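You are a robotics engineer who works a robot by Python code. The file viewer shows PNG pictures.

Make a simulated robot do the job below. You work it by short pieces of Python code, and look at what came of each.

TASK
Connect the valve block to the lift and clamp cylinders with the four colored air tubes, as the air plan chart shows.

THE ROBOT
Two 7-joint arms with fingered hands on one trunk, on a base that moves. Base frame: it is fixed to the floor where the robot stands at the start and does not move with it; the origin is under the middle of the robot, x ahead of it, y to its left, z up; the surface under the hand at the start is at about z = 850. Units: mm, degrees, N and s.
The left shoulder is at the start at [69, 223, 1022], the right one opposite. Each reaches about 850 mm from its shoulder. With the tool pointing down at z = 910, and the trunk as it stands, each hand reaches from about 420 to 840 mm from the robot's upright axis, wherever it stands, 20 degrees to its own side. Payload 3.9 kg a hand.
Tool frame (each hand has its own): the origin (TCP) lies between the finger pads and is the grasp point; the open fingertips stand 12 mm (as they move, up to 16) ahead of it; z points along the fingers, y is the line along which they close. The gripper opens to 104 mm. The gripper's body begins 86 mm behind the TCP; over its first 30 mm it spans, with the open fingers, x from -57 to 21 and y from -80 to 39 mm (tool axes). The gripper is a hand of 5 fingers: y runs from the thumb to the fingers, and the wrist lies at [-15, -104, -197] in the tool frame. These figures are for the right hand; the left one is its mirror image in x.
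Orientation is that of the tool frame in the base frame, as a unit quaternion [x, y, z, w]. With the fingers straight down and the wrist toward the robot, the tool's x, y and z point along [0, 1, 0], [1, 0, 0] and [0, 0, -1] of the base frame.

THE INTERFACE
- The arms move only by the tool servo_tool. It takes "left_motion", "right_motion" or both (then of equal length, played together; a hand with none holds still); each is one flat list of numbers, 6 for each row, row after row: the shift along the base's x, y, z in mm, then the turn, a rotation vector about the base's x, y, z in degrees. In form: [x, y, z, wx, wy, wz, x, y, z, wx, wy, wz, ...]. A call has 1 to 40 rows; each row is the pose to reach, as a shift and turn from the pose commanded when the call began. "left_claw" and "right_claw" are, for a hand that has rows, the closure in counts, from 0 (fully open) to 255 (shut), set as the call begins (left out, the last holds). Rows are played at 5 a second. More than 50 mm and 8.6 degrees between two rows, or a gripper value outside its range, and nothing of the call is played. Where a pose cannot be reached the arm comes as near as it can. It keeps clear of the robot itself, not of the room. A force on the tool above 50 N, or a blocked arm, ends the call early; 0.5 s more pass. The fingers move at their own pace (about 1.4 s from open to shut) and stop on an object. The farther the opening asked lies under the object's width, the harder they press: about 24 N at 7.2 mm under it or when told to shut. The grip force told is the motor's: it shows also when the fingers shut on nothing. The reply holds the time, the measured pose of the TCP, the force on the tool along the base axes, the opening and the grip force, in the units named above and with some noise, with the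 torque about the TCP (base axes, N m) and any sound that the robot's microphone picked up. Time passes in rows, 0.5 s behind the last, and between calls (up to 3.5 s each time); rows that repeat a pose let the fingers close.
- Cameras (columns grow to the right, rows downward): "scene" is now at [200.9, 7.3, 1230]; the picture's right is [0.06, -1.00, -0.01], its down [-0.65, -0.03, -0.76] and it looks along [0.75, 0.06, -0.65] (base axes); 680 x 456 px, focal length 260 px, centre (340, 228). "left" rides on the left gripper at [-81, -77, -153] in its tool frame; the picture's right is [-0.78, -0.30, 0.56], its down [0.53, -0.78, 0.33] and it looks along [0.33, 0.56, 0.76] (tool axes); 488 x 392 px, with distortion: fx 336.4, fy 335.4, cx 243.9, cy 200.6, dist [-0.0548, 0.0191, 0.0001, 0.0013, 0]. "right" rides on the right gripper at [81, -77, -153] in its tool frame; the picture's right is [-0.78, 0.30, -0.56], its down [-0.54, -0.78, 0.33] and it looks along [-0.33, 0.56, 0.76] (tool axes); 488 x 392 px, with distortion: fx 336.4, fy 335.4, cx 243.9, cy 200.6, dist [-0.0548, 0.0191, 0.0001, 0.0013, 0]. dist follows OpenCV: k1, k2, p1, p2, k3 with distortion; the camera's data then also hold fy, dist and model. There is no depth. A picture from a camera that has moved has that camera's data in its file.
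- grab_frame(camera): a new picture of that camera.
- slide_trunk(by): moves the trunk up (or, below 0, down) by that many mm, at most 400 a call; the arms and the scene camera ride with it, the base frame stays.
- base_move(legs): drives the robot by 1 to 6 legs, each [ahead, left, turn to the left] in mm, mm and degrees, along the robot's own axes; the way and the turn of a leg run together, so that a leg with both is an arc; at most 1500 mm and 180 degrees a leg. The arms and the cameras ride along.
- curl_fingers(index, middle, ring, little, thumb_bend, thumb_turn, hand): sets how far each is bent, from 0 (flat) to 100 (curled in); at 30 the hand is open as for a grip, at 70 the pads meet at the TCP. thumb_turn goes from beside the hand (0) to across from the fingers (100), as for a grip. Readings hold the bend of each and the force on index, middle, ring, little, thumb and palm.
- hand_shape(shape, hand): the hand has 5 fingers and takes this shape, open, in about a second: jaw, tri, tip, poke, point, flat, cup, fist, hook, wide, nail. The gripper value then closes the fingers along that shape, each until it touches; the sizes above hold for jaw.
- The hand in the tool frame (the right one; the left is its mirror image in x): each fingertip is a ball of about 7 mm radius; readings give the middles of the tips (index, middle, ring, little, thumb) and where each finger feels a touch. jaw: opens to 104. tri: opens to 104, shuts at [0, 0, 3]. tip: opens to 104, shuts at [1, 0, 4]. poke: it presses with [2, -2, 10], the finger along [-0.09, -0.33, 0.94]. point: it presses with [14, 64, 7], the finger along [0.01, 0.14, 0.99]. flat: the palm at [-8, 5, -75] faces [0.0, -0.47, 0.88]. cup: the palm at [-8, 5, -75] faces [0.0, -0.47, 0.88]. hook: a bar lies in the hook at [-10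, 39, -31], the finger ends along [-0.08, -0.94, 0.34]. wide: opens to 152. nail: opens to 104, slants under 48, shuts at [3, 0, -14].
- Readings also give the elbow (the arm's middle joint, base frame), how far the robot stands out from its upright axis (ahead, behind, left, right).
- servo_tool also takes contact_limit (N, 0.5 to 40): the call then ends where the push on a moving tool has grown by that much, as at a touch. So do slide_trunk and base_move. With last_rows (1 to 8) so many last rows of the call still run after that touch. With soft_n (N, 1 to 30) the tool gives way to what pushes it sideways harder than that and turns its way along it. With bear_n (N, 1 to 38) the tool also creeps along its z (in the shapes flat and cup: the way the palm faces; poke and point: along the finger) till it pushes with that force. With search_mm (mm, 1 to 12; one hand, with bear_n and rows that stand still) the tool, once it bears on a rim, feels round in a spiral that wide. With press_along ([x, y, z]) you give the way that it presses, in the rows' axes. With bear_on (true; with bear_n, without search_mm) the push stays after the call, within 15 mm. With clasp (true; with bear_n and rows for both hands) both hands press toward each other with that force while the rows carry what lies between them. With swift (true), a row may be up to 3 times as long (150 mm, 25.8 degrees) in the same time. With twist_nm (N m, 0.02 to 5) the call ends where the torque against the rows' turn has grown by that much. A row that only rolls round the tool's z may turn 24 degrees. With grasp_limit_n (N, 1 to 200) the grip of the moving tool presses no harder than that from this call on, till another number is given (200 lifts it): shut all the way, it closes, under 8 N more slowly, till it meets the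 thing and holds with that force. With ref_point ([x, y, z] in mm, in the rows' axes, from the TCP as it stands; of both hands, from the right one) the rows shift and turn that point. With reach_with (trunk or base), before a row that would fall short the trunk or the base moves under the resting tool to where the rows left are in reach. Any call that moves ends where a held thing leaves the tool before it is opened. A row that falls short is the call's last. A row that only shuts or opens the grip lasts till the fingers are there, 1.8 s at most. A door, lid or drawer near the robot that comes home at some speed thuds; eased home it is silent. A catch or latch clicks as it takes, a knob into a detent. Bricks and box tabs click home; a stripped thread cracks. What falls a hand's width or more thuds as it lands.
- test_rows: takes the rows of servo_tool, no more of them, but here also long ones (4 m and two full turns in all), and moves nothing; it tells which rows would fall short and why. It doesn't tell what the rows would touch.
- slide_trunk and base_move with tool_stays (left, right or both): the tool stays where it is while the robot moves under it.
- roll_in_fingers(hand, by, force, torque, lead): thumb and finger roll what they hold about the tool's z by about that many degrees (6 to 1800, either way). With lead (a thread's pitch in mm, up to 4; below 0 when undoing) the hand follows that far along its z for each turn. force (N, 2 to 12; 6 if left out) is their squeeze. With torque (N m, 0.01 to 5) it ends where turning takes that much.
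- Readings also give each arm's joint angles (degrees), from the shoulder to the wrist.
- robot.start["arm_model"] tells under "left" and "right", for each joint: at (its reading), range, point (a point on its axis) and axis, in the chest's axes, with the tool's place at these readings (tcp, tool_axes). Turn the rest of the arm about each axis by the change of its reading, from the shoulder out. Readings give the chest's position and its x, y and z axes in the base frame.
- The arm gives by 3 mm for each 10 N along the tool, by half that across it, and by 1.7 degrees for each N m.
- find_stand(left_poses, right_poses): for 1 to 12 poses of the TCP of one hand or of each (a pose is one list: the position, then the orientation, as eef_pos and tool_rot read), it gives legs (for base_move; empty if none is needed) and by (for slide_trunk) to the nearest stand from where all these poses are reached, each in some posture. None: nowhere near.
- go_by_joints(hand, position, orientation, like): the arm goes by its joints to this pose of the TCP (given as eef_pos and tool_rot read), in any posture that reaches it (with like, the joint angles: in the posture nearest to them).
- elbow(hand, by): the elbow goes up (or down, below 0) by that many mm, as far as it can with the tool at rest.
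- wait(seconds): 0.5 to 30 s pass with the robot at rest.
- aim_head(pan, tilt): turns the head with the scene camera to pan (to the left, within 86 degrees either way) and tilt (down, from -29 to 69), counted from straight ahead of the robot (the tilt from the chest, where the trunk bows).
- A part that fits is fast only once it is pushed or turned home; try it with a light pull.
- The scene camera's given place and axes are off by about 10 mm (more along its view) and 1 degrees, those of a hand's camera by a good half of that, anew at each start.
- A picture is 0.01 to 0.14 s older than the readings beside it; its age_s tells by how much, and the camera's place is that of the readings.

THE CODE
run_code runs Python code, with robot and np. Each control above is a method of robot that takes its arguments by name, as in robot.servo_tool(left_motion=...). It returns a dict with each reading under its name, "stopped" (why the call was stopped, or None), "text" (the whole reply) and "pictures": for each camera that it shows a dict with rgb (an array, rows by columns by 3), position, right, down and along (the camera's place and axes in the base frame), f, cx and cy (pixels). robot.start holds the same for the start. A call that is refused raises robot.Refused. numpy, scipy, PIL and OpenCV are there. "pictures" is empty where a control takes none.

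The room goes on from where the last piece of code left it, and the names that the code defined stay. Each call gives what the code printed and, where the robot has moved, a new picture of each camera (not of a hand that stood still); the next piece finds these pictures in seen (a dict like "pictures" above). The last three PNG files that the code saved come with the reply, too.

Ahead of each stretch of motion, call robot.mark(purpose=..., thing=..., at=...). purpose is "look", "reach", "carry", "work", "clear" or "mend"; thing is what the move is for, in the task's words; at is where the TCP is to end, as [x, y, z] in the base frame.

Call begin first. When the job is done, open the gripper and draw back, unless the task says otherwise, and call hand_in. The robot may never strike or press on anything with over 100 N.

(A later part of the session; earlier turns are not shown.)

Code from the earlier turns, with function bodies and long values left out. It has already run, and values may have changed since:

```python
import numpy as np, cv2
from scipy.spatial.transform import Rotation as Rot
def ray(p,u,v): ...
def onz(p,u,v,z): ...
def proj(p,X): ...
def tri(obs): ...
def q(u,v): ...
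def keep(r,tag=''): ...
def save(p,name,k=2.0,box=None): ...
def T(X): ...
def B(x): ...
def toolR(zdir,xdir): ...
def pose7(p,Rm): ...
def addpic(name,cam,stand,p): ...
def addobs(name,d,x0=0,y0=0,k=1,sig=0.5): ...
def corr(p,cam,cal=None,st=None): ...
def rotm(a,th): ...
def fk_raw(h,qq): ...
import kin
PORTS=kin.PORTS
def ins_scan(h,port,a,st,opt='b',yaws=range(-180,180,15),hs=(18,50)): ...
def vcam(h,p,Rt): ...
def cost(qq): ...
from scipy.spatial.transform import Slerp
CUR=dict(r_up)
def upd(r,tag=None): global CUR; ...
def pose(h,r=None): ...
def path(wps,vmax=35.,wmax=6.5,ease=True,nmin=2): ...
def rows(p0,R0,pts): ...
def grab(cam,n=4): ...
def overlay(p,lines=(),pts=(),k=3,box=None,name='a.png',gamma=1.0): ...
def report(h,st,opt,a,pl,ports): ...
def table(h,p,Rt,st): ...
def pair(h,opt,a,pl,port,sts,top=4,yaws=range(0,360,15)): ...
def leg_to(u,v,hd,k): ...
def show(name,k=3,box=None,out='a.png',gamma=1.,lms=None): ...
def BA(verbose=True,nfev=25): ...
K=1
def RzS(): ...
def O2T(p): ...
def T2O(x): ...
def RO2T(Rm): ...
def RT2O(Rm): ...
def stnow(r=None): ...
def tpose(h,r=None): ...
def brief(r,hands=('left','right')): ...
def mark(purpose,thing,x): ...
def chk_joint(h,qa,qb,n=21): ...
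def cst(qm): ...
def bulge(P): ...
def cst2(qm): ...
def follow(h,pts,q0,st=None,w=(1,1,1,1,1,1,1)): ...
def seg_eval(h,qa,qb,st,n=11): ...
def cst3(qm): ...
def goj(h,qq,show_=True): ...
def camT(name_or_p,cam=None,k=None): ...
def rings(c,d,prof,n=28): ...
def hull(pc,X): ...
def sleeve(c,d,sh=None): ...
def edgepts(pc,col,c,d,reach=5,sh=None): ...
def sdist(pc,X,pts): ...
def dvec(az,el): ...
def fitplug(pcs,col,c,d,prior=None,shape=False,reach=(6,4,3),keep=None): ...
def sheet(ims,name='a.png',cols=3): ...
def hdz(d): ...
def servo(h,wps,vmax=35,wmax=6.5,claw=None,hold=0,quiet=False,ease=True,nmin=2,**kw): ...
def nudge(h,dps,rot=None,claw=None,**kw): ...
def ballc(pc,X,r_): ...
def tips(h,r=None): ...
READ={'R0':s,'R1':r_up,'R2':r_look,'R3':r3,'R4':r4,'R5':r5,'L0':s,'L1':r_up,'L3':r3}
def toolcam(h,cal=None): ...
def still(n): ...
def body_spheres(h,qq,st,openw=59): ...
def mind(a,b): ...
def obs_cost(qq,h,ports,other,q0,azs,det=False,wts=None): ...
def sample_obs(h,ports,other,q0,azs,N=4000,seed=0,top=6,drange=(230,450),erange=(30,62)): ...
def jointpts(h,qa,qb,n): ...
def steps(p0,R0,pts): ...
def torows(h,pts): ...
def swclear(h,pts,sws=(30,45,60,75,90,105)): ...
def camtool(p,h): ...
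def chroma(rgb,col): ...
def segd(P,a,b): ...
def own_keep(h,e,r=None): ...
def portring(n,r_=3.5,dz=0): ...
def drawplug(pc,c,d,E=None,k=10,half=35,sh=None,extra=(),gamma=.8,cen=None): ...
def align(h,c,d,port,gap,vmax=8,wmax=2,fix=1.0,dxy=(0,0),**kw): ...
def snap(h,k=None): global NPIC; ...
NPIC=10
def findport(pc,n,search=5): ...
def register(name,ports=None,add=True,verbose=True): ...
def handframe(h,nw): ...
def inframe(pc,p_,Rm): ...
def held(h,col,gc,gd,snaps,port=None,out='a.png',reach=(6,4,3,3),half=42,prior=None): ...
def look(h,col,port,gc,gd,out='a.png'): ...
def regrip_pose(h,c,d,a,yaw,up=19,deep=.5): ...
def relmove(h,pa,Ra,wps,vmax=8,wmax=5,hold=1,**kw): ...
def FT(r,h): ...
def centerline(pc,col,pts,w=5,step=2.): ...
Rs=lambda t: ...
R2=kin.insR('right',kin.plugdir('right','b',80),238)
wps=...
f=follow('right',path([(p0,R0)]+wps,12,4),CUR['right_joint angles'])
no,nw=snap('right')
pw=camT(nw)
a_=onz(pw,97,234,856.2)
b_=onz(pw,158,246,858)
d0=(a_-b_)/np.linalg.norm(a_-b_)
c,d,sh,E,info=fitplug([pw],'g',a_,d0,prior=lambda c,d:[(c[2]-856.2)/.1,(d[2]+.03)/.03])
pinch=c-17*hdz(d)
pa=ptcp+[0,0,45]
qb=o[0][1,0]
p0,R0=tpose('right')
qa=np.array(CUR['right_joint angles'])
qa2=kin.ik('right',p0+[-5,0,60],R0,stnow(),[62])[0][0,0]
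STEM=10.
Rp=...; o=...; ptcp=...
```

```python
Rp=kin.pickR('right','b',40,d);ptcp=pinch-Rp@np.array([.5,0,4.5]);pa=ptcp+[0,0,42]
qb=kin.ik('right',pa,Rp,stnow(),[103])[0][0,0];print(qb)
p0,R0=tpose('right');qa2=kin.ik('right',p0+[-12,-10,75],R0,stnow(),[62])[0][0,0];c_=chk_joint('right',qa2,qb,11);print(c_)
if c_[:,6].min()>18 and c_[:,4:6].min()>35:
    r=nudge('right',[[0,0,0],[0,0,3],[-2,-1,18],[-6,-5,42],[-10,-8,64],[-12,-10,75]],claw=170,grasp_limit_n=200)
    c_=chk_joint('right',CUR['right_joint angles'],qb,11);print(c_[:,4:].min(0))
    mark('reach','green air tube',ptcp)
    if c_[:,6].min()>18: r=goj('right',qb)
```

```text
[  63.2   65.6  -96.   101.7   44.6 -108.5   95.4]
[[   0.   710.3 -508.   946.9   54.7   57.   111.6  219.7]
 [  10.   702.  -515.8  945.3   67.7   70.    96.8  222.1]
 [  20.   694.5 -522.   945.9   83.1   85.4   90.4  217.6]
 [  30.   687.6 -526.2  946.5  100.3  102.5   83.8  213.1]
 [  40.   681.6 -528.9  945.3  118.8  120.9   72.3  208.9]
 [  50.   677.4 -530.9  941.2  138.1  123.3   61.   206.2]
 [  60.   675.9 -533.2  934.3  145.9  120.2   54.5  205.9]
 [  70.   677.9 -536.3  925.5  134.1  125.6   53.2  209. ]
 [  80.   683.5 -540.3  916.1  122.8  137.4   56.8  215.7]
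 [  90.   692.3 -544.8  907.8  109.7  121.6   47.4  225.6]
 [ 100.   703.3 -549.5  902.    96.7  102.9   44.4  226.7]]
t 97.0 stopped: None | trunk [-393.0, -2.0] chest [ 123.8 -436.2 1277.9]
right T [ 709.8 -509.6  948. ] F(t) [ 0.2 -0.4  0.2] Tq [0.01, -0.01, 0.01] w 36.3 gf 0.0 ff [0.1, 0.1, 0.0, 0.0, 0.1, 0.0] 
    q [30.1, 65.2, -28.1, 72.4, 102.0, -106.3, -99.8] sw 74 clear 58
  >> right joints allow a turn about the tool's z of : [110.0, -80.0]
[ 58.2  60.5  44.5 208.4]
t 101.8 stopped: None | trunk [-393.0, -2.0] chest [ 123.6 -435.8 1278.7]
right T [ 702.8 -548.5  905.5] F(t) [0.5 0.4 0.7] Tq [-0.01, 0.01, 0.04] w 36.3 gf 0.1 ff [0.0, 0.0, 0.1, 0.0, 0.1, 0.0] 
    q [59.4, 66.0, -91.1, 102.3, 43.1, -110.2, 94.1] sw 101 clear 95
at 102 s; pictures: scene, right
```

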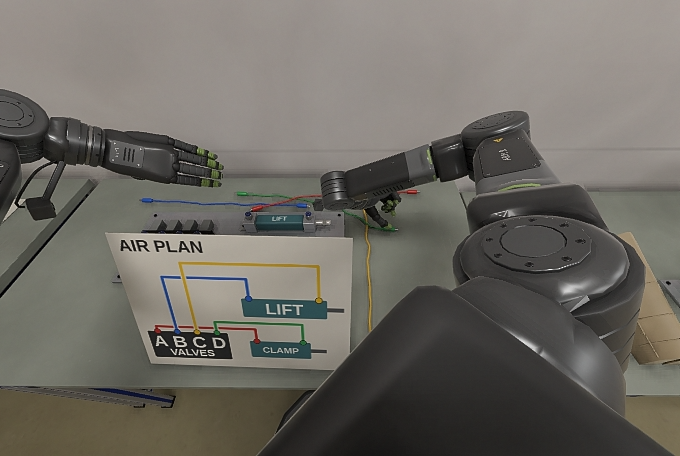

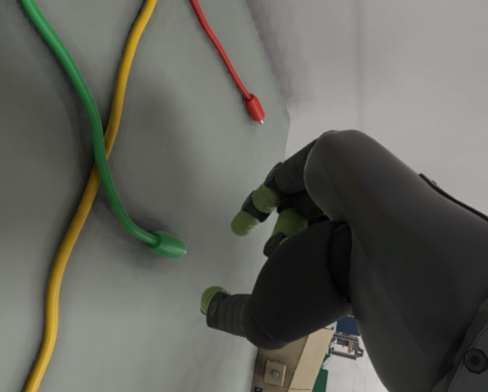

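```python
ZT=849.2
def locate(h,col,front_px,rear_px,z=ZT+7,extra=(),out='a.png',slope=-.02,name=None):
    global NPIC
    if name is None:
        NPIC+=1;name=f'w{NPIC}';addpic(name,h,K,grab(h,6));READ[name]=CUR;register(name,add=False,verbose=False)
    pw=camT(name);a_=onz(pw,*front_px,z);b_=onz(pw,*rear_px,z);d0=(a_-b_)/np.linalg.norm(a_-b_)
    pcs=[pw]+list(extra)
    c,d,sh,E,info=fitplug(pcs,col,(a_+b_)/2+16*d0,d0,prior=lambda c,d:[((c-13*d)[2]-z)/.15,(d[2]-slope)/.03],reach=(7,5,3,3))
    print(name,'front',c,'dir',d.round(3).tolist(),'az %.0f'%np.degrees(np.arctan2(d[1],d[0])),info)
    sheet([drawplug(pc,c,d,e,k=9,half=40) for pc,e in zip(pcs,E)],out);return c,d,name
Sx=grab('scene',8)
c,d,nw=locate('right','g',(178,249),(156,241),extra=[camT(Sx,'scene')])
c1,d1,_=locate('right','g',(178,249),(156,241),name=nw,out='b.png')
```

```text
w38 no ports
w38 front [ 706.8 -568.5  854.9] dir [0.026, -0.994, -0.102] az -88 [(65, -0.13, 0.17), (66, -0.17, 0.3)]
w38 front [ 706.7 -568.7  854.8] dir [0.025, -0.994, -0.106] az -89 [(65, -0.12, 0.13)]
at 102 s; pictures: a.png, b.png
```

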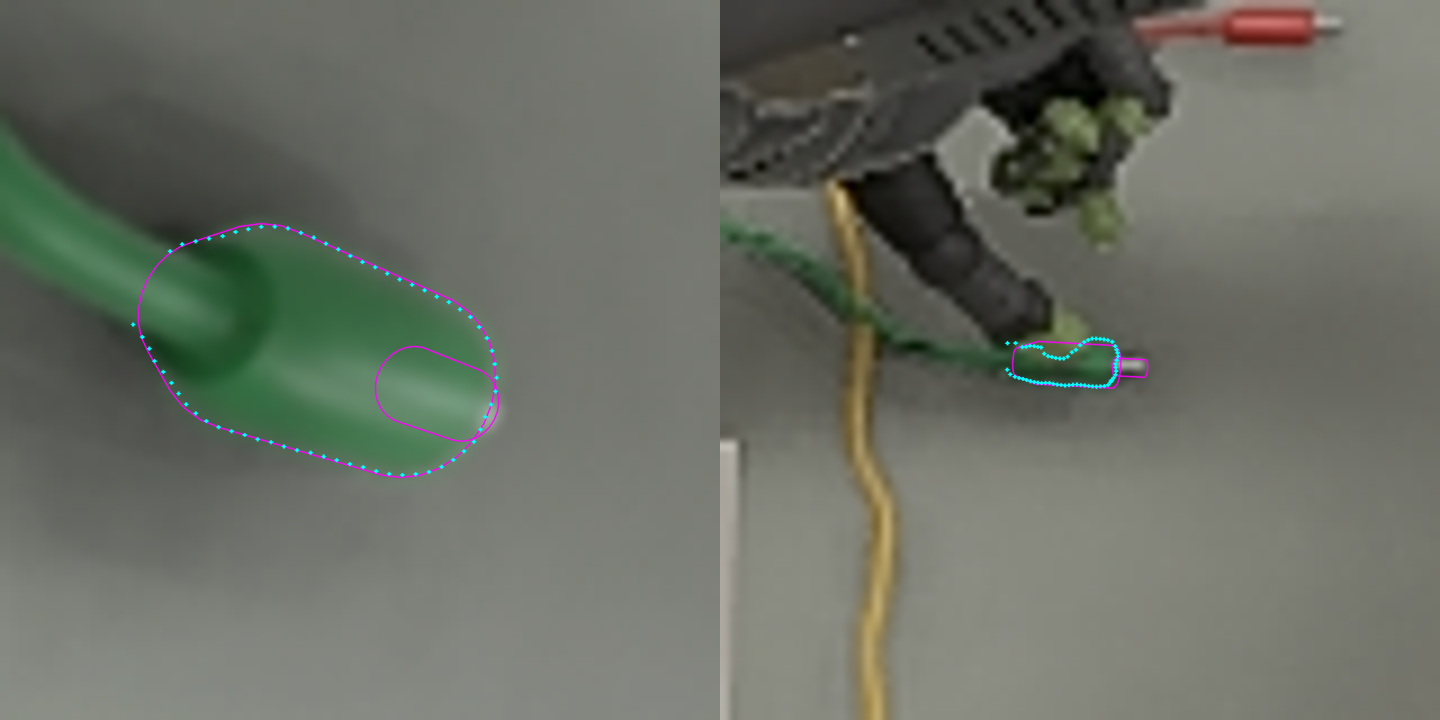

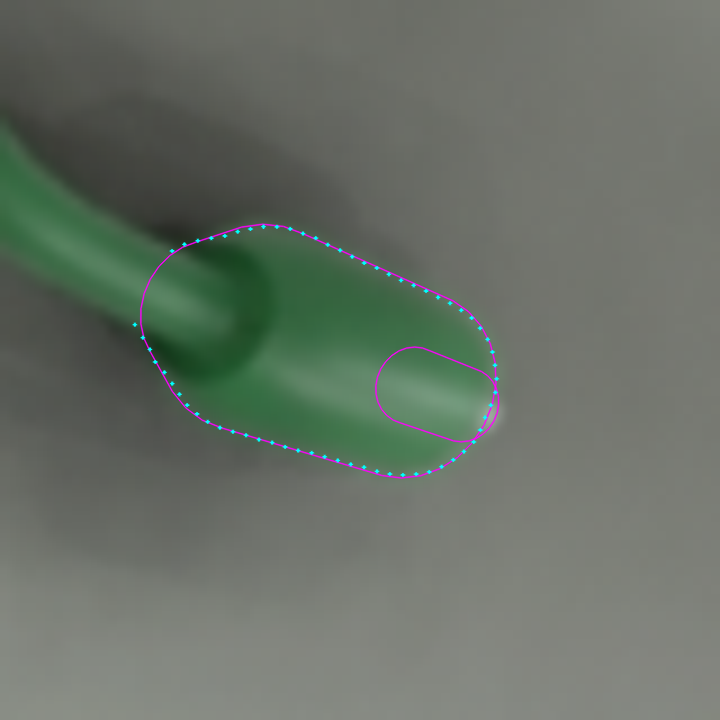

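```python
def pick(h,c,d,nw,a=40,back=16,claw=178,via=14):
    Rp=kin.pickR(h,'b',a,d);pinch=c-back*hdz(d);ptcp=pinch-Rp@np.array([-.5*kin.SG[h],-1,4.0]);p_h,R_h=handframe(h,nw)
    f=follow(h,path([(p_h,R_h),(ptcp+[0,0,via],Rp)],12,4),CUR[h+'_joint angles']);print(f[-1],kin.handclear(h,ptcp+[0,0,2],Rp))
    r=relmove(h,p_h,R_h,[(ptcp+[0,0,via],Rp)],vmax=12,wmax=4,hold=0,claw=claw)
    return ptcp,Rp,pinch
def touch_close(h,dxy=(0,0),down=18,bear=3.5):
    r=nudge(h,[[dxy[0],dxy[1],-z] for z in list(np.arange(4,down-6,4))+list(np.arange(down-6,down+.1,2))],contact_limit=2.5)
    if not r['stopped']: print('no touch');return r
    r=nudge(h,still(4),claw=255,bear_n=bear,press_along=[0,0,-1]);print(r[h+'_fingertips']);return r
ptcp,Rp,pinch=pick('right',c,d,nw)
pw=camT(nw);NPIC+=1;nw=f'w{NPIC}';addpic(nw,'right',K,grab('right',6));READ[nw]=CUR;pw2=camT(nw)
fr,re=proj(pw2,np.array([c,c-31*d]));c,d,_=locate('right','g',fr,re,name=nw)
p_h,R_h=handframe('right',nw);mid=p_h+R_h@np.array([.5,-1,4.]);err=c-16*hdz(d)-mid;print('err',err)
```

```text
[ 57.7  68.4 -99.1 108.5  27.5 -98.   87.3 107.4  55.   57.4  44.8] (np.float64(57.27042792780979), np.float64(32.7627900719765))
t 104.6 stopped: None | trunk [-393.0, -2.0] chest [ 123.6 -435.9 1278.7]
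right T [ 705.5 -549.2  872.7] F(t) [-0.1  0.5  0.2] Tq [0.0, -0.01, 0.02] w 30.4 gf 0.0 ff [0.0, 0.0, 0.0, 0.1, 0.1, 0.1] 
    q [55.5, 68.9, -96.7, 109.5, 26.8, -98.6, 87.1] sw 106 clear 51
  >> right joints allow a turn about the tool's z of : [90.0, -240.0]
w39 front [ 707.5 -568.3  854.8] dir [0.034, -0.994, -0.104] az -88 [(65, -0.02, 0.12)]
err [  1.8  -0.7 -13.8]
at 105 s; pictures: scene, right, a.png
```

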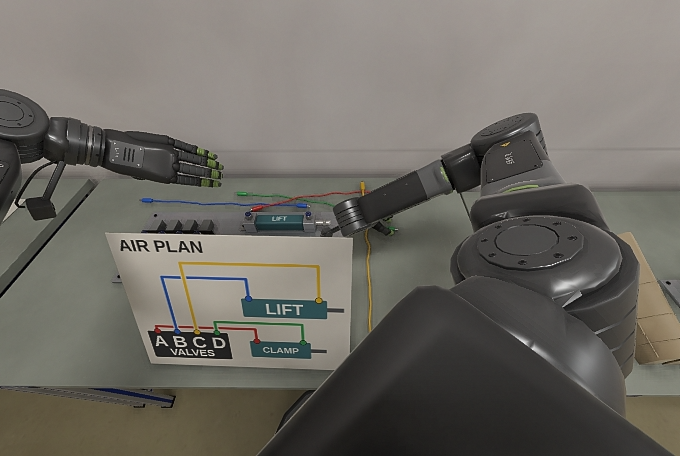

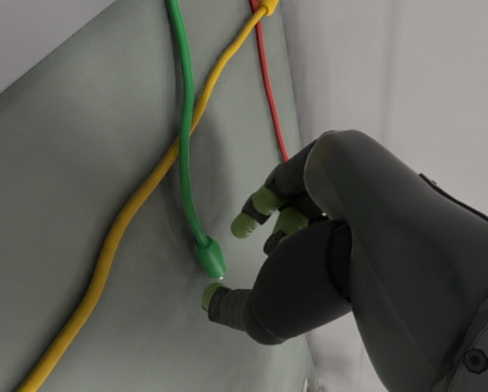

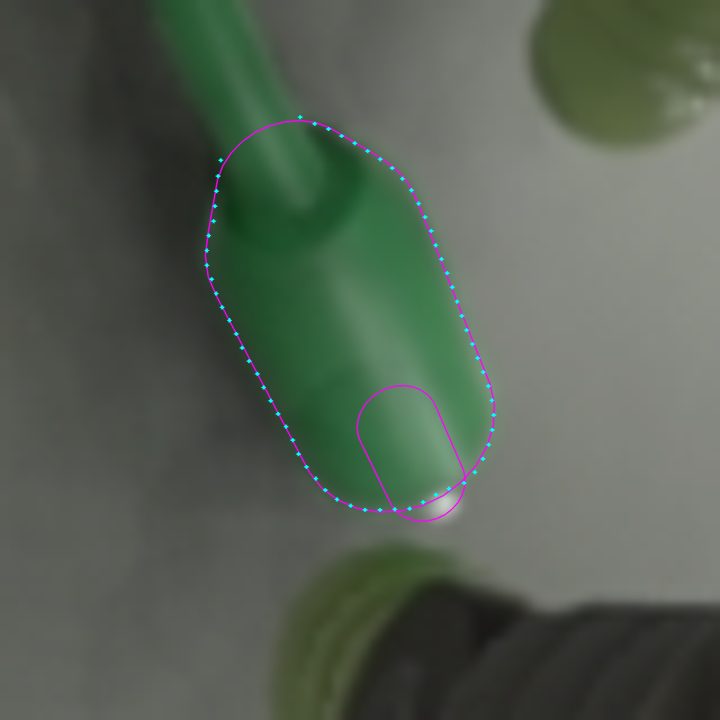

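```python
r=touch_close('right',(err[0],err[1]))
def carry_plan(h,port,yaw,vias,gc=None,gd=None,gap=18,lift=45,vmax=24,wmax=5.5):
    sx=-kin.SG[h];gc=np.array([-9.8*sx,-1.5,16.]) if gc is None else gc;gd=np.array([-.72*sx,-.045,.69]) if gd is None else gd;gd=gd/np.linalg.norm(gd)
    p0,R0=tpose(h);Ri=kin.insR(h,gd,yaw);ph=np.array(PORTS[port])+[0,0,STEM+gap]-Ri@gc;sl=Slerp([0,1],Rot.from_matrix([R0,Ri]))
    wps=[(p0+[0,0,lift],sl(.03).as_matrix())]+[(np.array(v[:3],float),sl(v[3]).as_matrix()) for v in vias]+[(ph,Ri)]
    pts=path([(p0,R0)]+wps,vmax,wmax);f=follow(h,pts,CUR[h+'_joint angles']);print(len(pts));print(f[::2]);print(f[-1]);return pts,f,gc,gd,ph
pts,f,gc,gd,ph=carry_plan('right','Crod',155,[(700,-440,985,.4),(650,-315,995,.8)])
```

```text
t 106.1 stopped: stopped in row 5 (right hand): the force on the tool changed by as much as was asked; the commanded pose now lies on the row's line, as far along as the tool got | trunk [-394.0, -3.0] chest [ 124.7 -435.6 1277.7]
right T [ 708.4 -550.7  863.1] F(t) [ 0.2  0.5 -0.2] Tq [0.01, 0.01, -0.01] w 31.9 gf 0.1 ff [0.0, 0.0, 0.1, 0.1, 0.0, 0.0] 
    q [56.7, 68.0, -99.4, 107.8, 27.0, -97.1, 88.2] sw 108 clear 54
  >> right joints allow a turn about the tool's z of : [90.0, -240.0]
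  >> stopped in row 5 (right hand) : the force on the tool changed by as much as was asked; the commanded pose now lies on the row's line, as far along as the tool got
t 108.6 stopped: None | trunk [-394.0, -3.0] chest [ 123.7 -435.1 1277.1]
right T [ 708.7 -549.5  861.6] F(t) [-0.3 -0.4  4.3] Tq [0.0, -0.02, -0.02] w 10.0 gf 24.2 ff [16.0, 0.0, 0.0, 0.1, 17.1, 0.0] 
    q [56.6, 67.9, -99.4, 107.6, 26.9, -97.1, 88.2] sw 108 clear 54
  >> left_mean force : [-0.15, 0.25, -0.01]
  >> right_mean force : [0.09, 0.23, 2.54]
  >> right_touch : [[1.2, 7.8, 5.4], None, None, None, [1.1, -4.8, 2.9]]
  >> right joints allow a turn about the tool's z of : [90.0, -240.0]
[[0.9, 12.8, 3.5], [-7.2, -2.1, -59.0], [-25.5, -5.0, -65.1], [-37.1, -6.5, -70.5], [-0.6, -9.7, 2.0]]
23
[[ 58.2  69.  -99.4 108.8  27.6 -97.1  87.  107.6  56.6  59.   44.7]
 [ 62.8  75.5 -97.7 115.9  30.3 -95.7  82.  105.6  60.5  62.9  85.1]
 [ 67.2  81.9 -94.8 120.7  36.  -87.4  74.7 103.1  72.1  74.5 115. ]
 [ 70.4  84.2 -90.7 121.7  44.1 -80.4  67.7  99.6  90.9  93.1 122.9]
 [ 73.2  84.2 -88.5 120.1  52.6 -73.1  61.4  97.1 112.   94.8 120.1]
 [ 76.6  84.1 -90.1 117.2  61.1 -63.9  54.7  96.6 130.  101.2 115.7]
 [ 77.4  83.1 -90.7 114.   70.4 -55.   47.1  96.6 142.4 107.8 104.4]
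 [ 74.6  81.4 -88.5 110.5  81.1 -47.2  37.7  96.6 150.2 112.7  99.5]
 [ 74.1  79.  -89.9 106.8  94.9 -40.   25.1  97.7 153.  115.3  92.8]
 [ 70.2  76.3 -88.9 102.9 112.2 -35.    7.9  98.7 152.6 114.   83.1]
 [ 61.   72.2 -84.5  98.8 131.1 -32.5 -13.1  99.2 143.9 101.4  63.9]
 [ 54.4  69.4 -80.   96.2 139.6 -33.4 -23.7  98.2 138.6  95.1  57.8]]
[ 54.4  69.4 -80.   96.2 139.6 -33.4 -23.7  98.2 138.6  95.1  57.8]
at 109 s; pictures: scene, right
```

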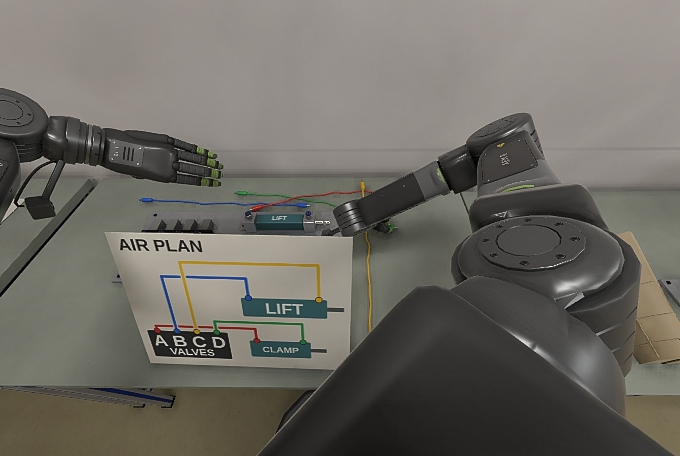

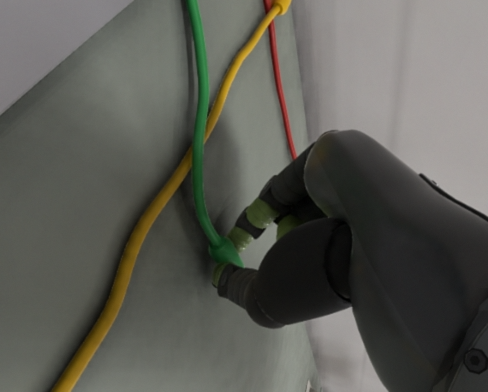

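```python
def run_pts(h,pts,**kw):
    r=robot.servo_tool(**{h+'_motion':torows(h,pts)},**kw);brief(r,[h]);print(r[h+'_fingertips'][0],r[h+'_fingertips'][4]);return r
print(robot.test_rows(right_motion=torows('right',pts))['text'][:300])
mark('carry','green air tube',ph-[0,0,28])
r=run_pts('right',pts)
gc,gd,c,d=look('right','g','Crod',gc+[0,2,0],gd,'a.png')
```

```text
every row is in reach
right fingertips at the last pose, as now bent (base frame): [[646.0, 12.0, 961.0], [698.0, -2.0, 997.0], [714.0, -3.0, 989.0], [726.0, -4.0, 983.0], [648.0, -9.0, 960.0]]
t 117.3 stopped: None | trunk [-394.0, -3.0] chest [ 125.2 -435.4 1280.3]
right T [ 596.3 -270.4  962.1] F(t) [ 0.5 -0.2 -0.6] Tq [0.02, 0.04, -0.01] w 11.1 gf 11.6 ff [8.5, 0.0, 0.0, 0.0, 8.5, 0.1] 
    q [49.2, 69.1, -73.9, 96.5, 136.4, -33.9, -22.0] sw 96 clear 138
  >> right_touch : [[1.8, 7.1, 4.0], None, None, None, [2.4, -5.8, 3.2]]
  >> right joints allow a turn about the tool's z of : [200.0, -110.0]
[1.0, 10.4, 2.8] [1.5, -11.0, 1.6]
o40 w40
in hand [-9.1  0.1 15.9] [-0.781, -0.052, 0.623] [(53, -0.15, 0.28), (31, -0.03, 0.17)] 
front [ 592.7 -268.1  944.3] dir [0.08, -0.04, -0.996] tilt 5.1 tcp(cam)-tcp(read) [ 0.8 -0.6 -0.2]
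tip - port [ 2.1  1.4 17.1]
at 118 s; pictures: scene, right, a.png
```

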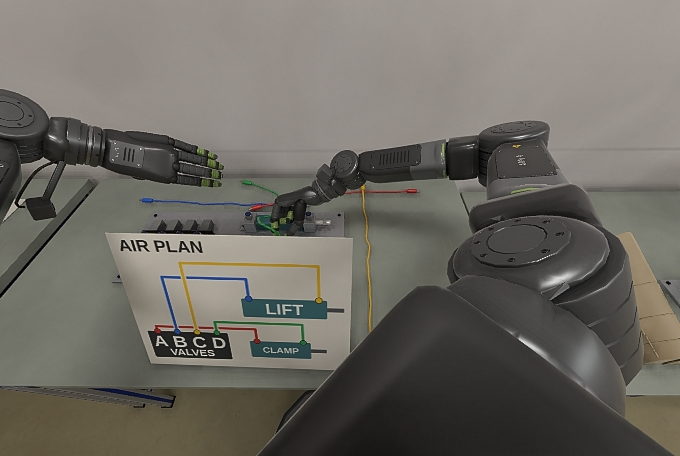

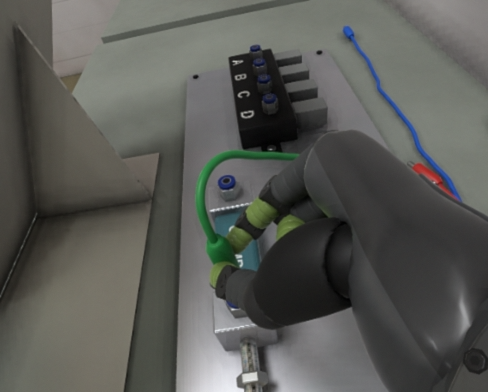

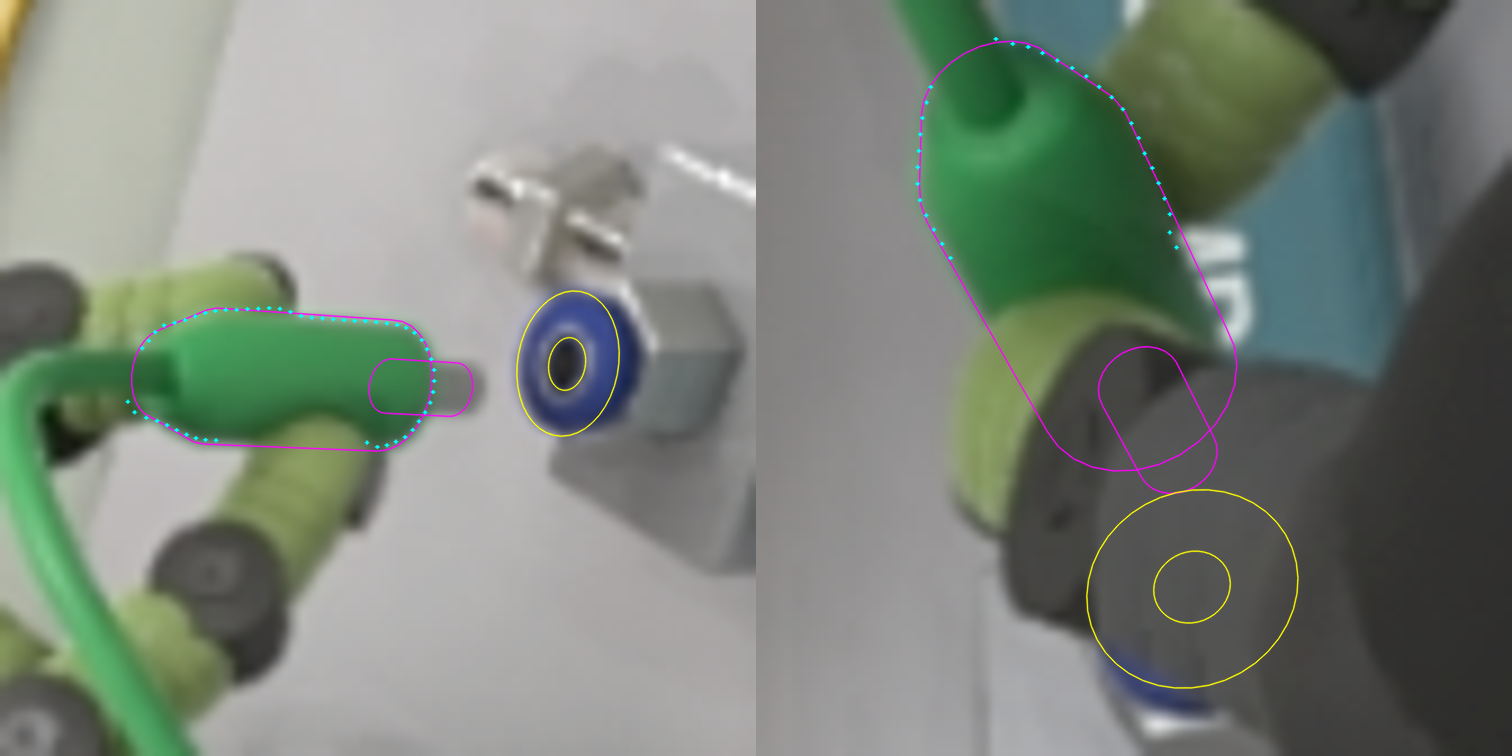

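```python
STEM=11.
def depth_of(c,d,port): return PORTS[port][2]-(c+STEM*d)[2]
c,d=align('right',c,d,'Crod',3.5)
gc,gd,c,d=look('right','g','Crod',gc,gd,'a.png')
e=(c+STEM*d-PORTS['Crod']);print(e)
if np.linalg.norm(e[:2])<2.2:
    mark('work','green air tube',tpose('right')[0]-[0,0,14])
    r=nudge('right',[[-e[0]*.8,-e[1]*.8,-z] for z in e[2]+np.array([-2,-.5,1,2.5,4,5.5,7,8.5,10])],contact_limit=4)
    gc,gd,c,d=look('right','g','Crod',gc,gd,'b.png');print('depth',depth_of(c,d,'Crod'))
```

```text
t 118.7 stopped: None | trunk [-394.0, -3.0] chest [ 125.2 -435.7 1279.2]
right T [ 595.5 -274.7  947.7] F(t) [-0.6 -0.5 -0.5] Tq [0.01, -0.03, -0.03] w 11.1 gf 11.0 ff [8.4, 0.0, 0.0, 0.0, 8.5, 0.1] 
    q [45.2, 67.4, -72.5, 91.6, 146.9, -36.9, -31.6] sw 97 clear 121
  >> right_touch : [[2.4, 6.9, 3.9], None, None, None, [2.1, -6.7, 3.6]]
  >> right joints allow a turn about the tool's z of : [200.0, -90.0]
o41 w41
in hand [-9.4  0.1 15. ] [-0.797, -0.039, 0.603] [(53, -0.19, 0.3), (30, -0.04, 0.11)] 
front [ 591.8 -270.9  930.5] dir [0.029, 0.005, -1.0] tilt 1.7 tcp(cam)-tcp(read) [ 1.4  0.5 -0.6]
tip - port [ 0.8 -0.9  2.2]
[ 0.8 -0.9  2.2]
t 120.6 stopped: stopped in row 7 (right hand): the force on the tool changed by as much as was asked; the commanded pose now lies on the row's line, as far along as the tool got | trunk [-393.0, -2.0] chest [ 124.8 -434.6 1279.6]
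right T [ 595.1 -272.7  944.7] F(t) [-0.6 -1.3 -0.1] Tq [0.02, -0.04, 0.01] w 10.2 gf 16.4 ff [13.3, 0.1, 0.1, 0.0, 13.0, 0.0] 
    q [44.5, 66.9, -72.0, 91.3, 146.4, -36.8, -31.5] sw 97 clear 117
  >> right_touch : [[3.1, 5.9, 4.0], None, None, None, [0.9, -6.1, 3.7]]
  >> right joints allow a turn about the tool's z of : [200.0, -90.0]
  >> stopped in row 7 (right hand) : the force on the tool changed by as much as was asked; the commanded pose now lies on the row's line, as far along as the tool got
o42 w42
in hand [-8.   0.2 15.2] [-0.785, -0.021, 0.619] [(53, -0.15, 0.24), (32, -0.13, 0.15)] 
front [ 589.6 -269.2  928.7] dir [0.019, 0.026, -0.999] tilt 1.8 tcp(cam)-tcp(read) [ 0.5 -0.2 -0.3]
tip - port [-1.6  1.   0.4]
depth -0.4336103330632568
at 121 s; pictures: scene, right, a.png, b.png
```

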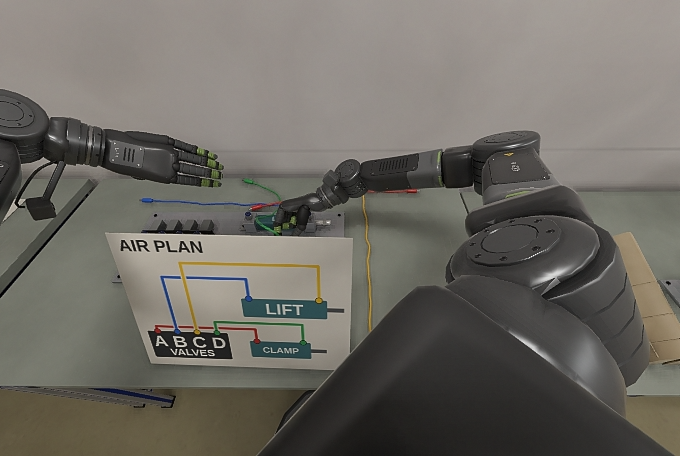

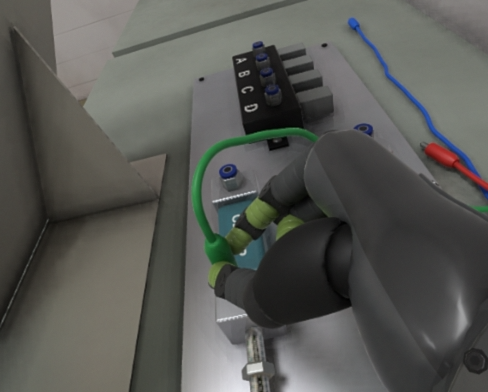

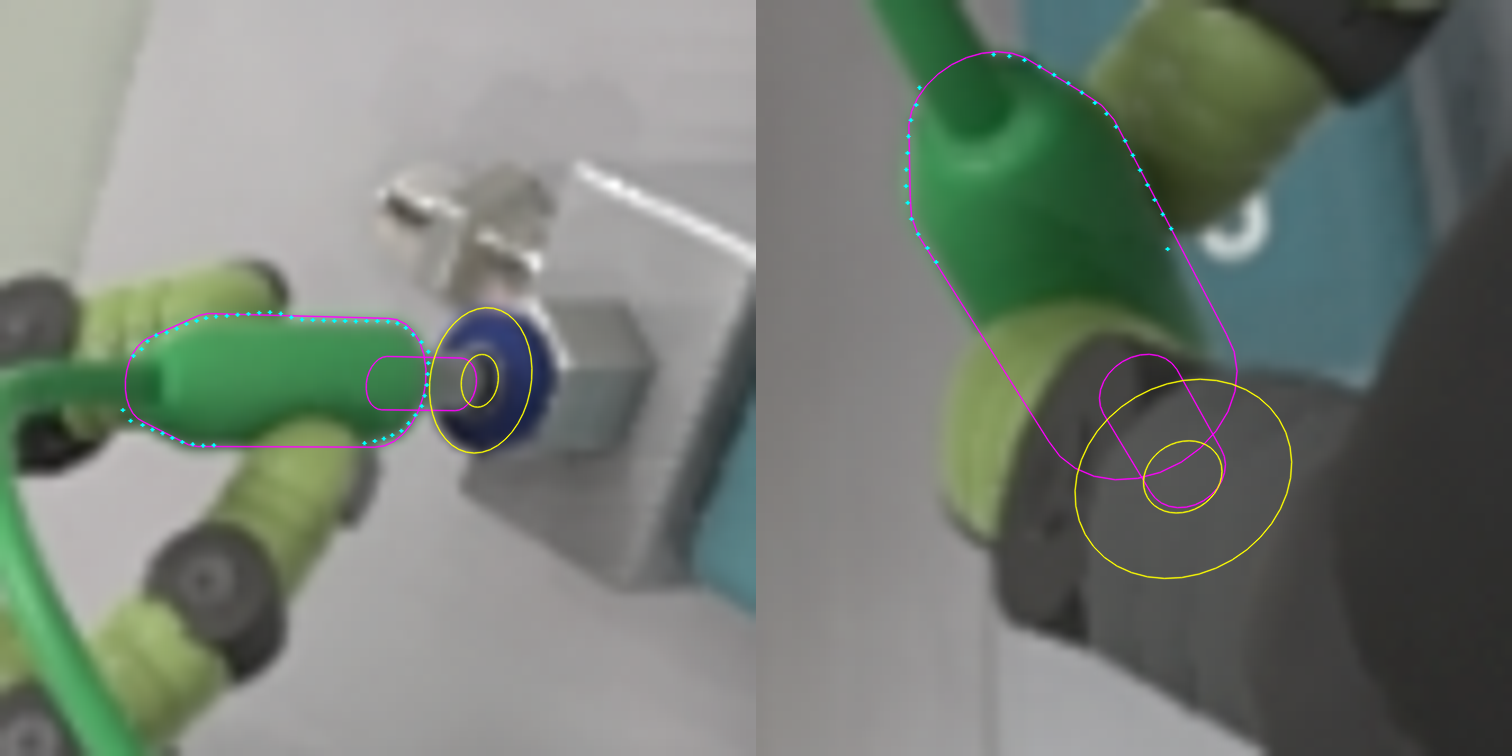

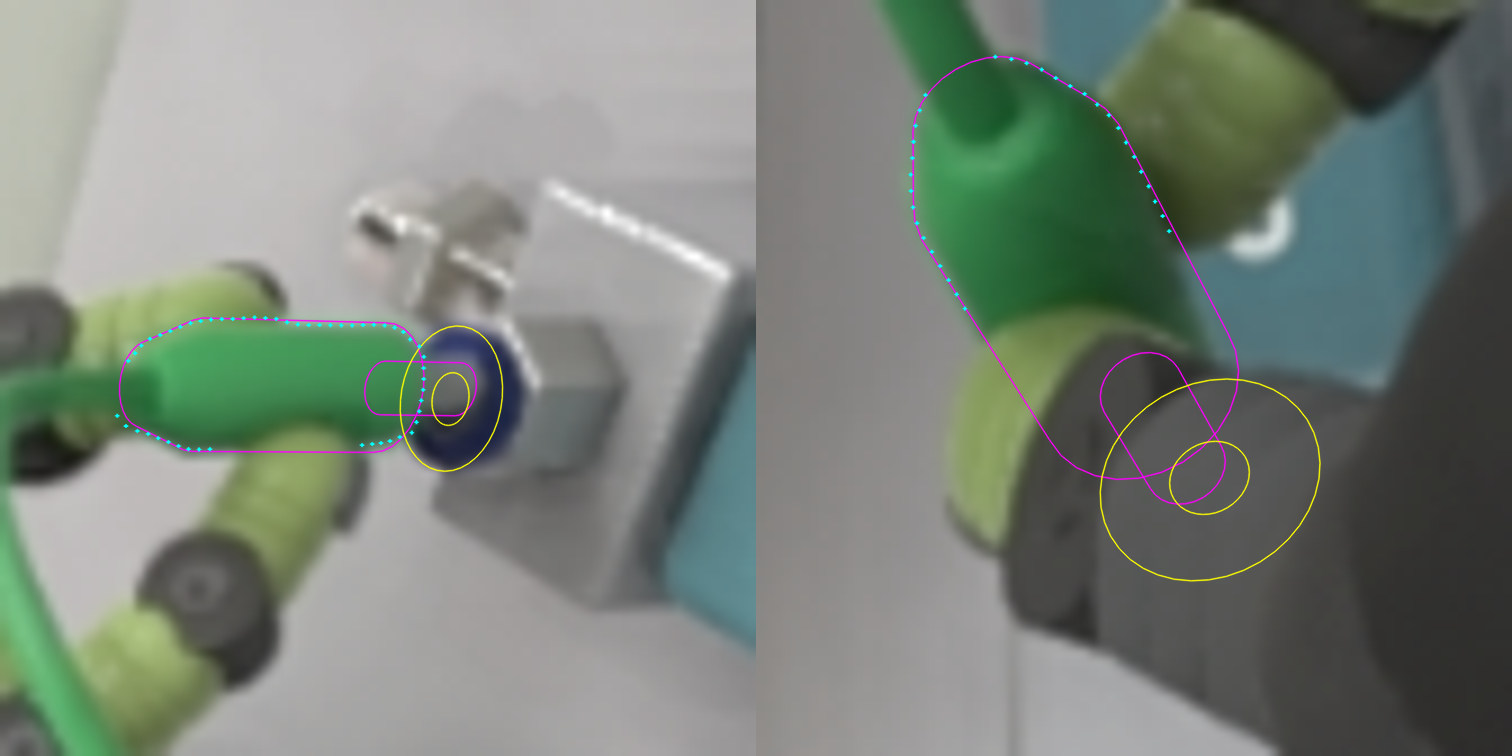

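```python
import inspect
gc,gd,c,d=look('right','g','Crod',gc,gd)
print(CUR['text'])
from PIL import Image
Image.fromarray(grab('scene',3)['rgb']).resize((1360,912),Image.LANCZOS).save('b.png')
```

```text
o43 w43
in hand [-8.2 -0.  15.2] [-0.789, -0.036, 0.613] [(54, -0.21, 0.27), (32, -0.08, 0.18)] 
front [ 589.6 -269.4  928.6] dir [0.02, 0.01, -1.0] tilt 1.3 tcp(cam)-tcp(read) [ 0.5 -0.1 -0.2]
tip - port [-1.5  0.6  0.4]
time_s: 120.6
left_eef_pos: [613.1, 161.1, 1122.3]
left_tool_rot: [0.927, 0.094, 0.356, -0.07]
left_ft_force: [0.0, 0.1, 0.4]
left_ft_torque: [-0.01, 0.02, -0.01]
left_gripper_width: 103.5
left_gripper_force: 0.2
left_shape: jaw
left_bend: [30.0, 30.0, 30.0, 30.0, 30.0, 97.0]
left_finger forces: [0.0, 0.0, 0.1, 0.0, 0.1, 0.0]
left_fingertips: [[-6.2, 58.3, 4.0], [10.9, 58.9, 4.1], [27.7, 60.6, -0.2], [43.3, 56.5, -19.0], [0.4, -58.7, 1.4]]
left_joint angles: [77.9, -0.6, -58.0, 48.2, 103.3, -78.2, -120.5]
left_elbow: [216.2, 66.8, 1223.1]
right_eef_pos: [649.4, -0.3, 944.7]
right_tool_rot: [-0.022, 0.9, 0.021, -0.434]
right_ft_force: [0.0, -1.4, -0.1]
right_ft_torque: [0.02, -0.04, 0.01]
right_gripper_width: 10.2
right_gripper_force: 16.4
right_shape: tip
right_bend: [68.0, 100.0, 100.0, 100.0, 67.0, 100.0]
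right_finger forces: [13.3, 0.1, 0.1, 0.0, 13.0, 0.0]
right_fingertips: [[3.6, 10.0, 3.0], [-7.2, -2.1, -59.0], [-25.0, -3.6, -64.9], [-36.3, -4.5, -69.9], [-1.7, -10.0, 2.6]]
right_touch: [[3.1, 5.9, 4.0], -, -, -, [0.9, -6.1, 3.7]]
right_joint angles: [44.5, 66.9, -72.0, 91.3, 146.4, -36.8, -31.5]
right_elbow: [823.5, -385.6, 1179.5]
right joints allow a turn about the tool's z of: [200.0, -90.0]
trunk travel left (down, up): [-393.0, -2.0]
robot x, y, heading: [296.6, -314.7, 69.8]
stands out: [626.0, 297.0, 285.0, 587.0]
chest position: [287.0, -340.9, 1279.6]
chest axes: [[0.345, 0.9386, -0.002], [-0.9386, 0.3451, 0.0021], [0.0026, 0.0012, 1.0]]
head pan, tilt: [-45.0, 52.0]
stopped in row 7 (right hand): the force on the tool changed by as much as was asked; the commanded pose now lies on the row's line, as far along as the tool got
at 121 s; pictures: a.png, b.png
```

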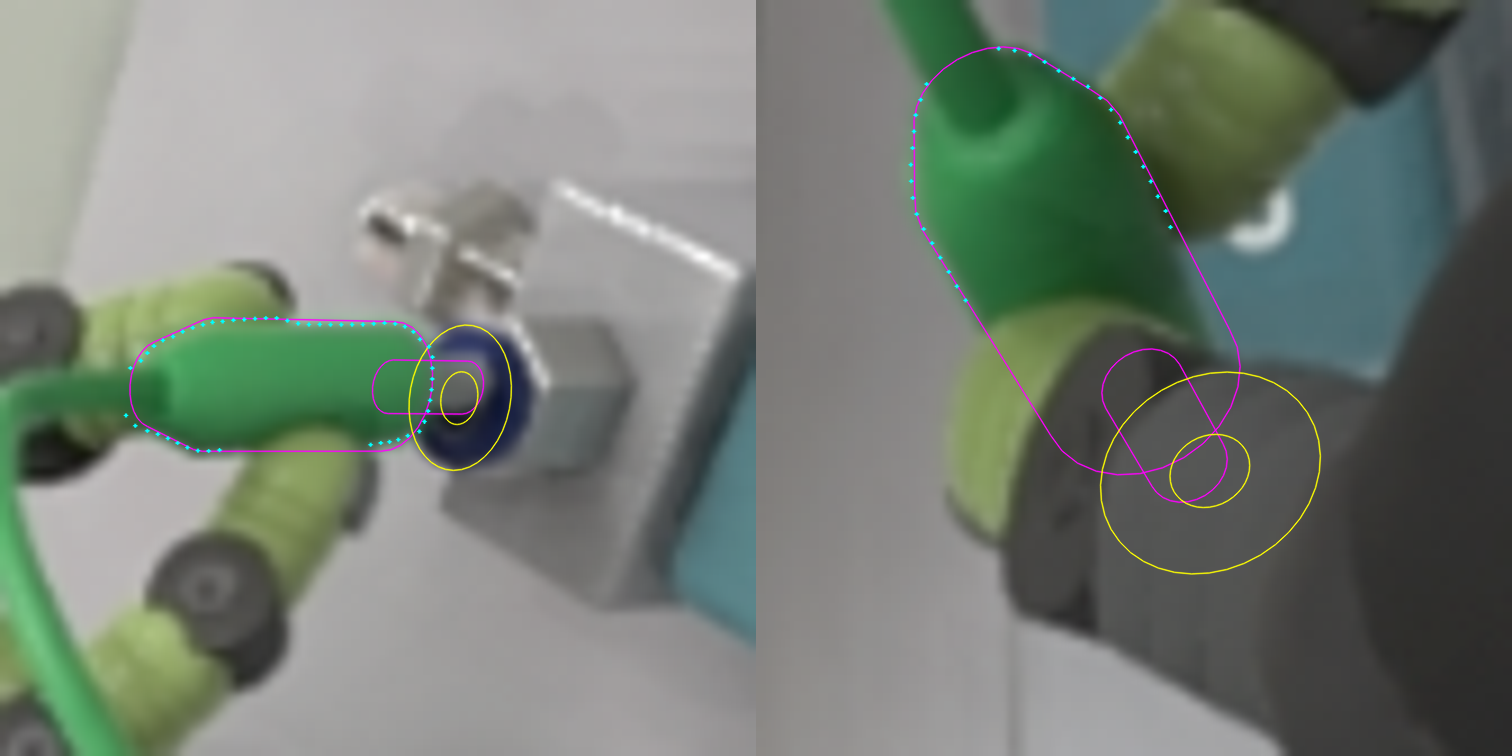

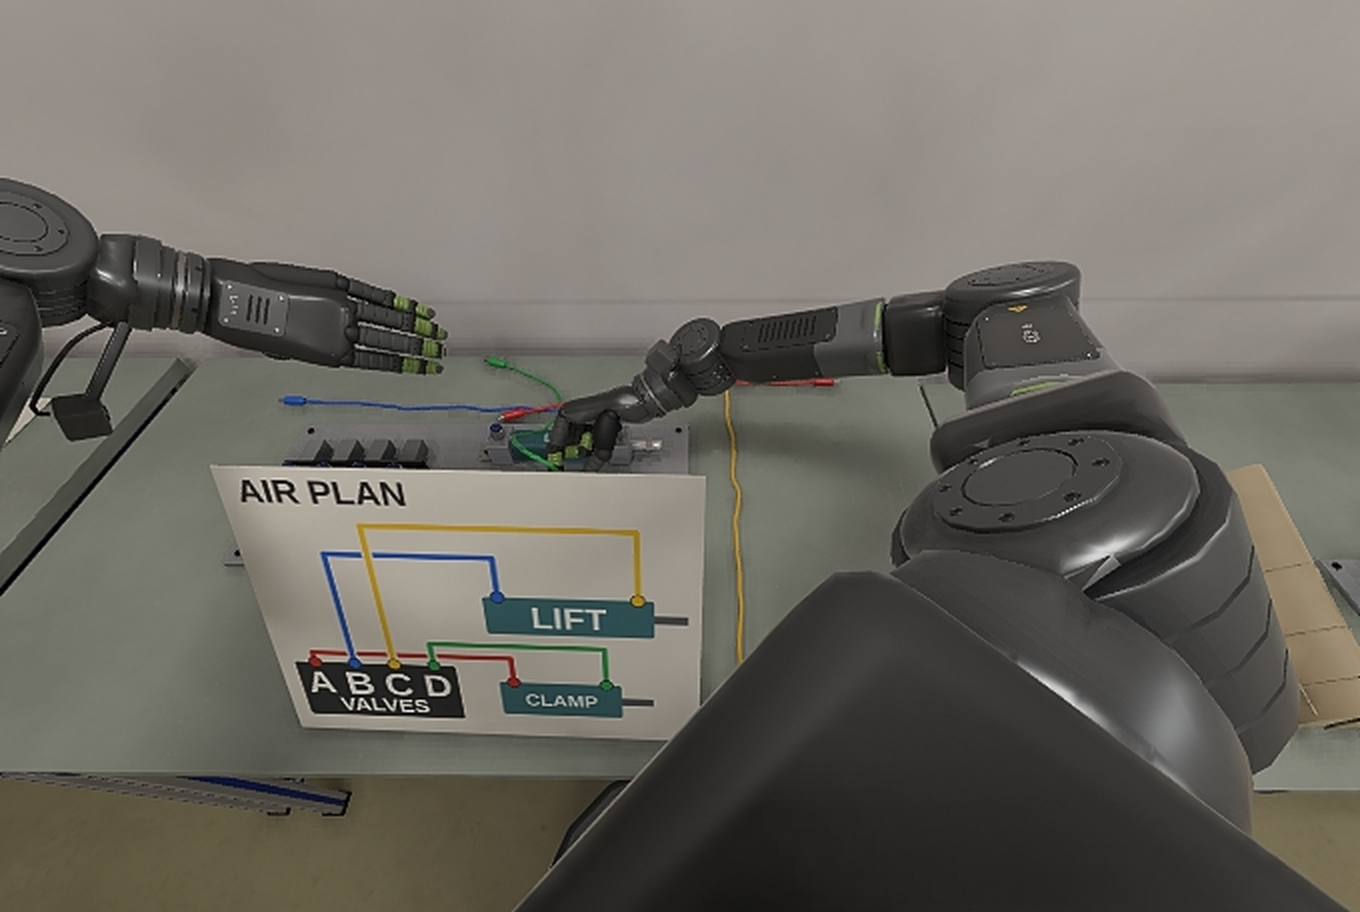

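```python
mark('work','green tube plug into clamp rod-end port',[596.5,-273.6,933])
r=nudge('right',[[0.4,-0.2,0.8],[1.2,-0.5,1.0],[1.2,-0.5,1.0]])
gc,gd,c,d=look('right','g','Crod',gc,gd)
```

```text
t 122.2 stopped: None | trunk [-393.0, -2.0] chest [ 124.6 -434.9 1279.6]
right T [ 596.9 -274.7  946.9] F(t) [0.3 0.3 0.1] Tq [-0.01, 0.0, -0.04] w 10.1 gf 10.8 ff [8.2, 0.0, 0.0, 0.0, 8.0, 0.1] 
    q [44.7, 67.1, -71.9, 91.2, 146.4, -37.1, -31.3] sw 97 clear 119
  >> right_touch : [[1.3, 5.8, 3.8], None, None, None, [3.6, -6.6, 4.6]]
  >> right joints allow a turn about the tool's z of : [190.0, -90.0]
o44 w44
in hand [-8.2 -0.4 14.9] [-0.793, -0.049, 0.607] [(54, -0.22, 0.29), (29, -0.1, 0.18)] 
front [ 591.8 -270.2  930.4] dir [0.022, -0.003, -1.0] tilt 1.3 tcp(cam)-tcp(read) [ 0.7  1.5 -0.8]
tip - port [ 0.7 -0.4  2.1]
at 122 s; pictures: scene, a.png
```

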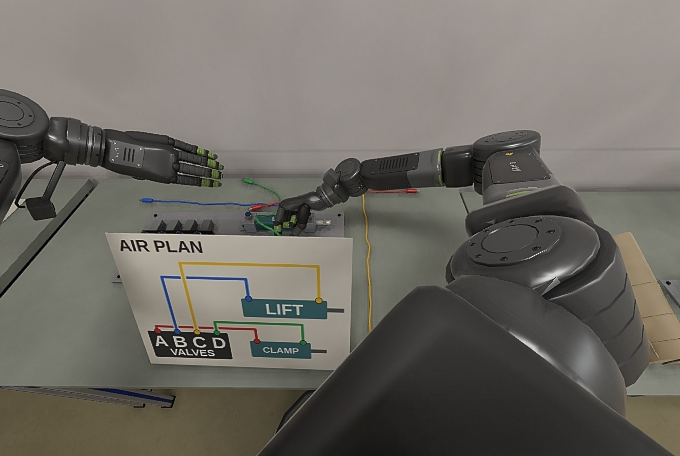

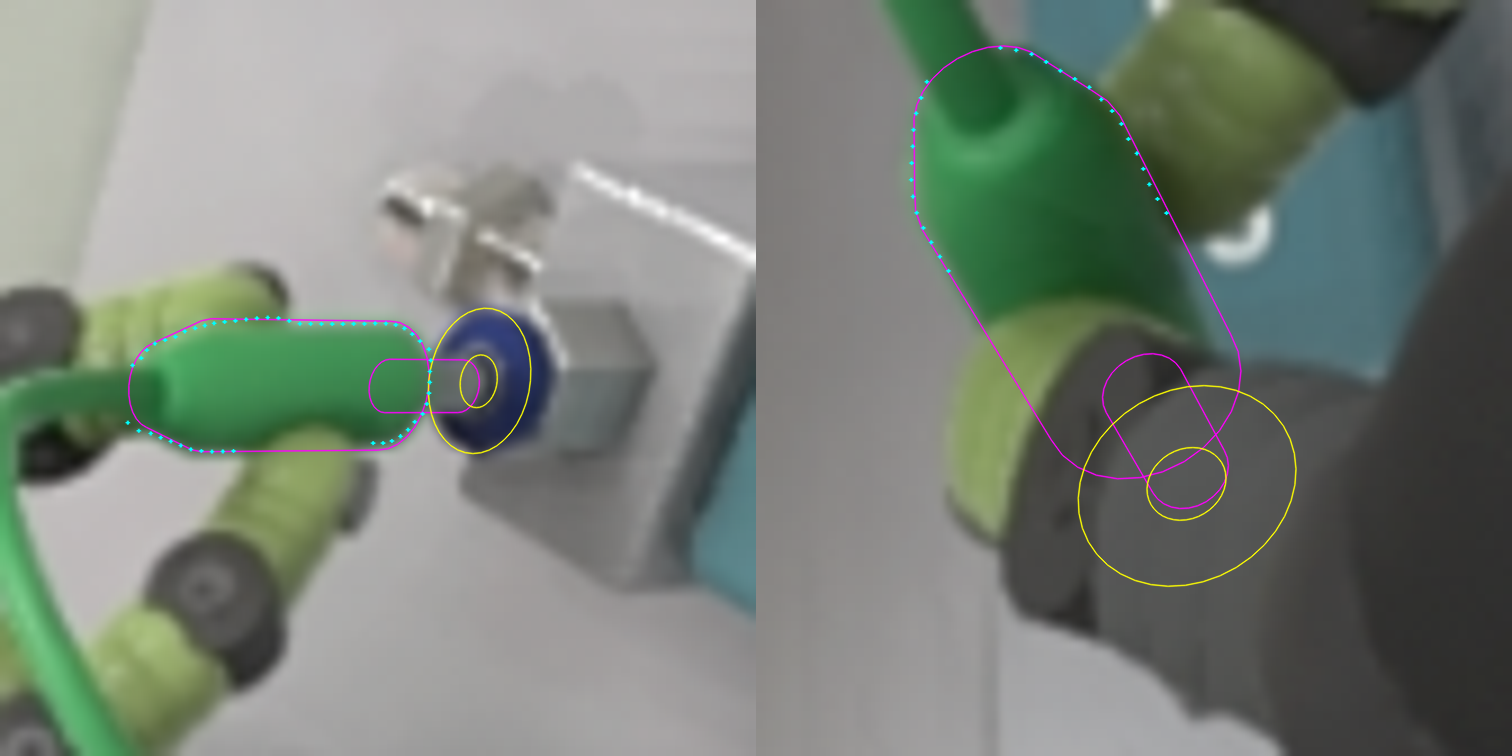

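```python
r=nudge('right',[[0,0,-1.5*i] for i in range(1,9)],contact_limit=5)
gc,gd,c,d=look('right','g','Crod',gc,gd);print(r['right_fingertips'],depth_of(c,d,'Crod'))
```

```text
t 123.8 stopped: stopped in row 5 (right hand): the force on the tool changed by as much as was asked; the commanded pose now lies on the row's line, as far along as the tool got | trunk [-394.0, -3.0] chest [ 124.7 -434.7 1279.6]
right T [ 596.4 -272.9  944.7] F(t) [-0.8  0.1 -0.4] Tq [0.01, -0.03, 0.03] w 8.6 gf 19.1 ff [0.0, 0.1, 0.0, 0.0, 0.0, 0.0] 
    q [44.2, 66.9, -71.6, 90.9, 146.4, -37.2, -31.6] sw 97 clear 117
  >> right joints allow a turn about the tool's z of : [200.0, -90.0]
  >> stopped in row 5 (right hand) : the force on the tool changed by as much as was asked; the commanded pose now lies on the row's line, as far along as the tool got
o45 w45
in hand [-4.2  5.7 16. ] [-0.521, 0.299, 0.799] [(28, 0.57, 0.57), (9, -0.07, 0.52)] 
front [ 591.2 -264.6  931.7] dir [-0.139, 0.437, -0.889] tilt 27.3 tcp(cam)-tcp(read) [ 1.4 -1.5 -0.1]
tip - port [-1.7 10.1  4.6]
[[1.7, 3.2, 1.3], [-7.2, -2.1, -59.0], [-25.0, -3.6, -66.3], [-36.3, -4.5, -69.9], [0.2, -4.6, 0.8]] -4.630618134901056
at 124 s; pictures: scene, right, a.png
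```

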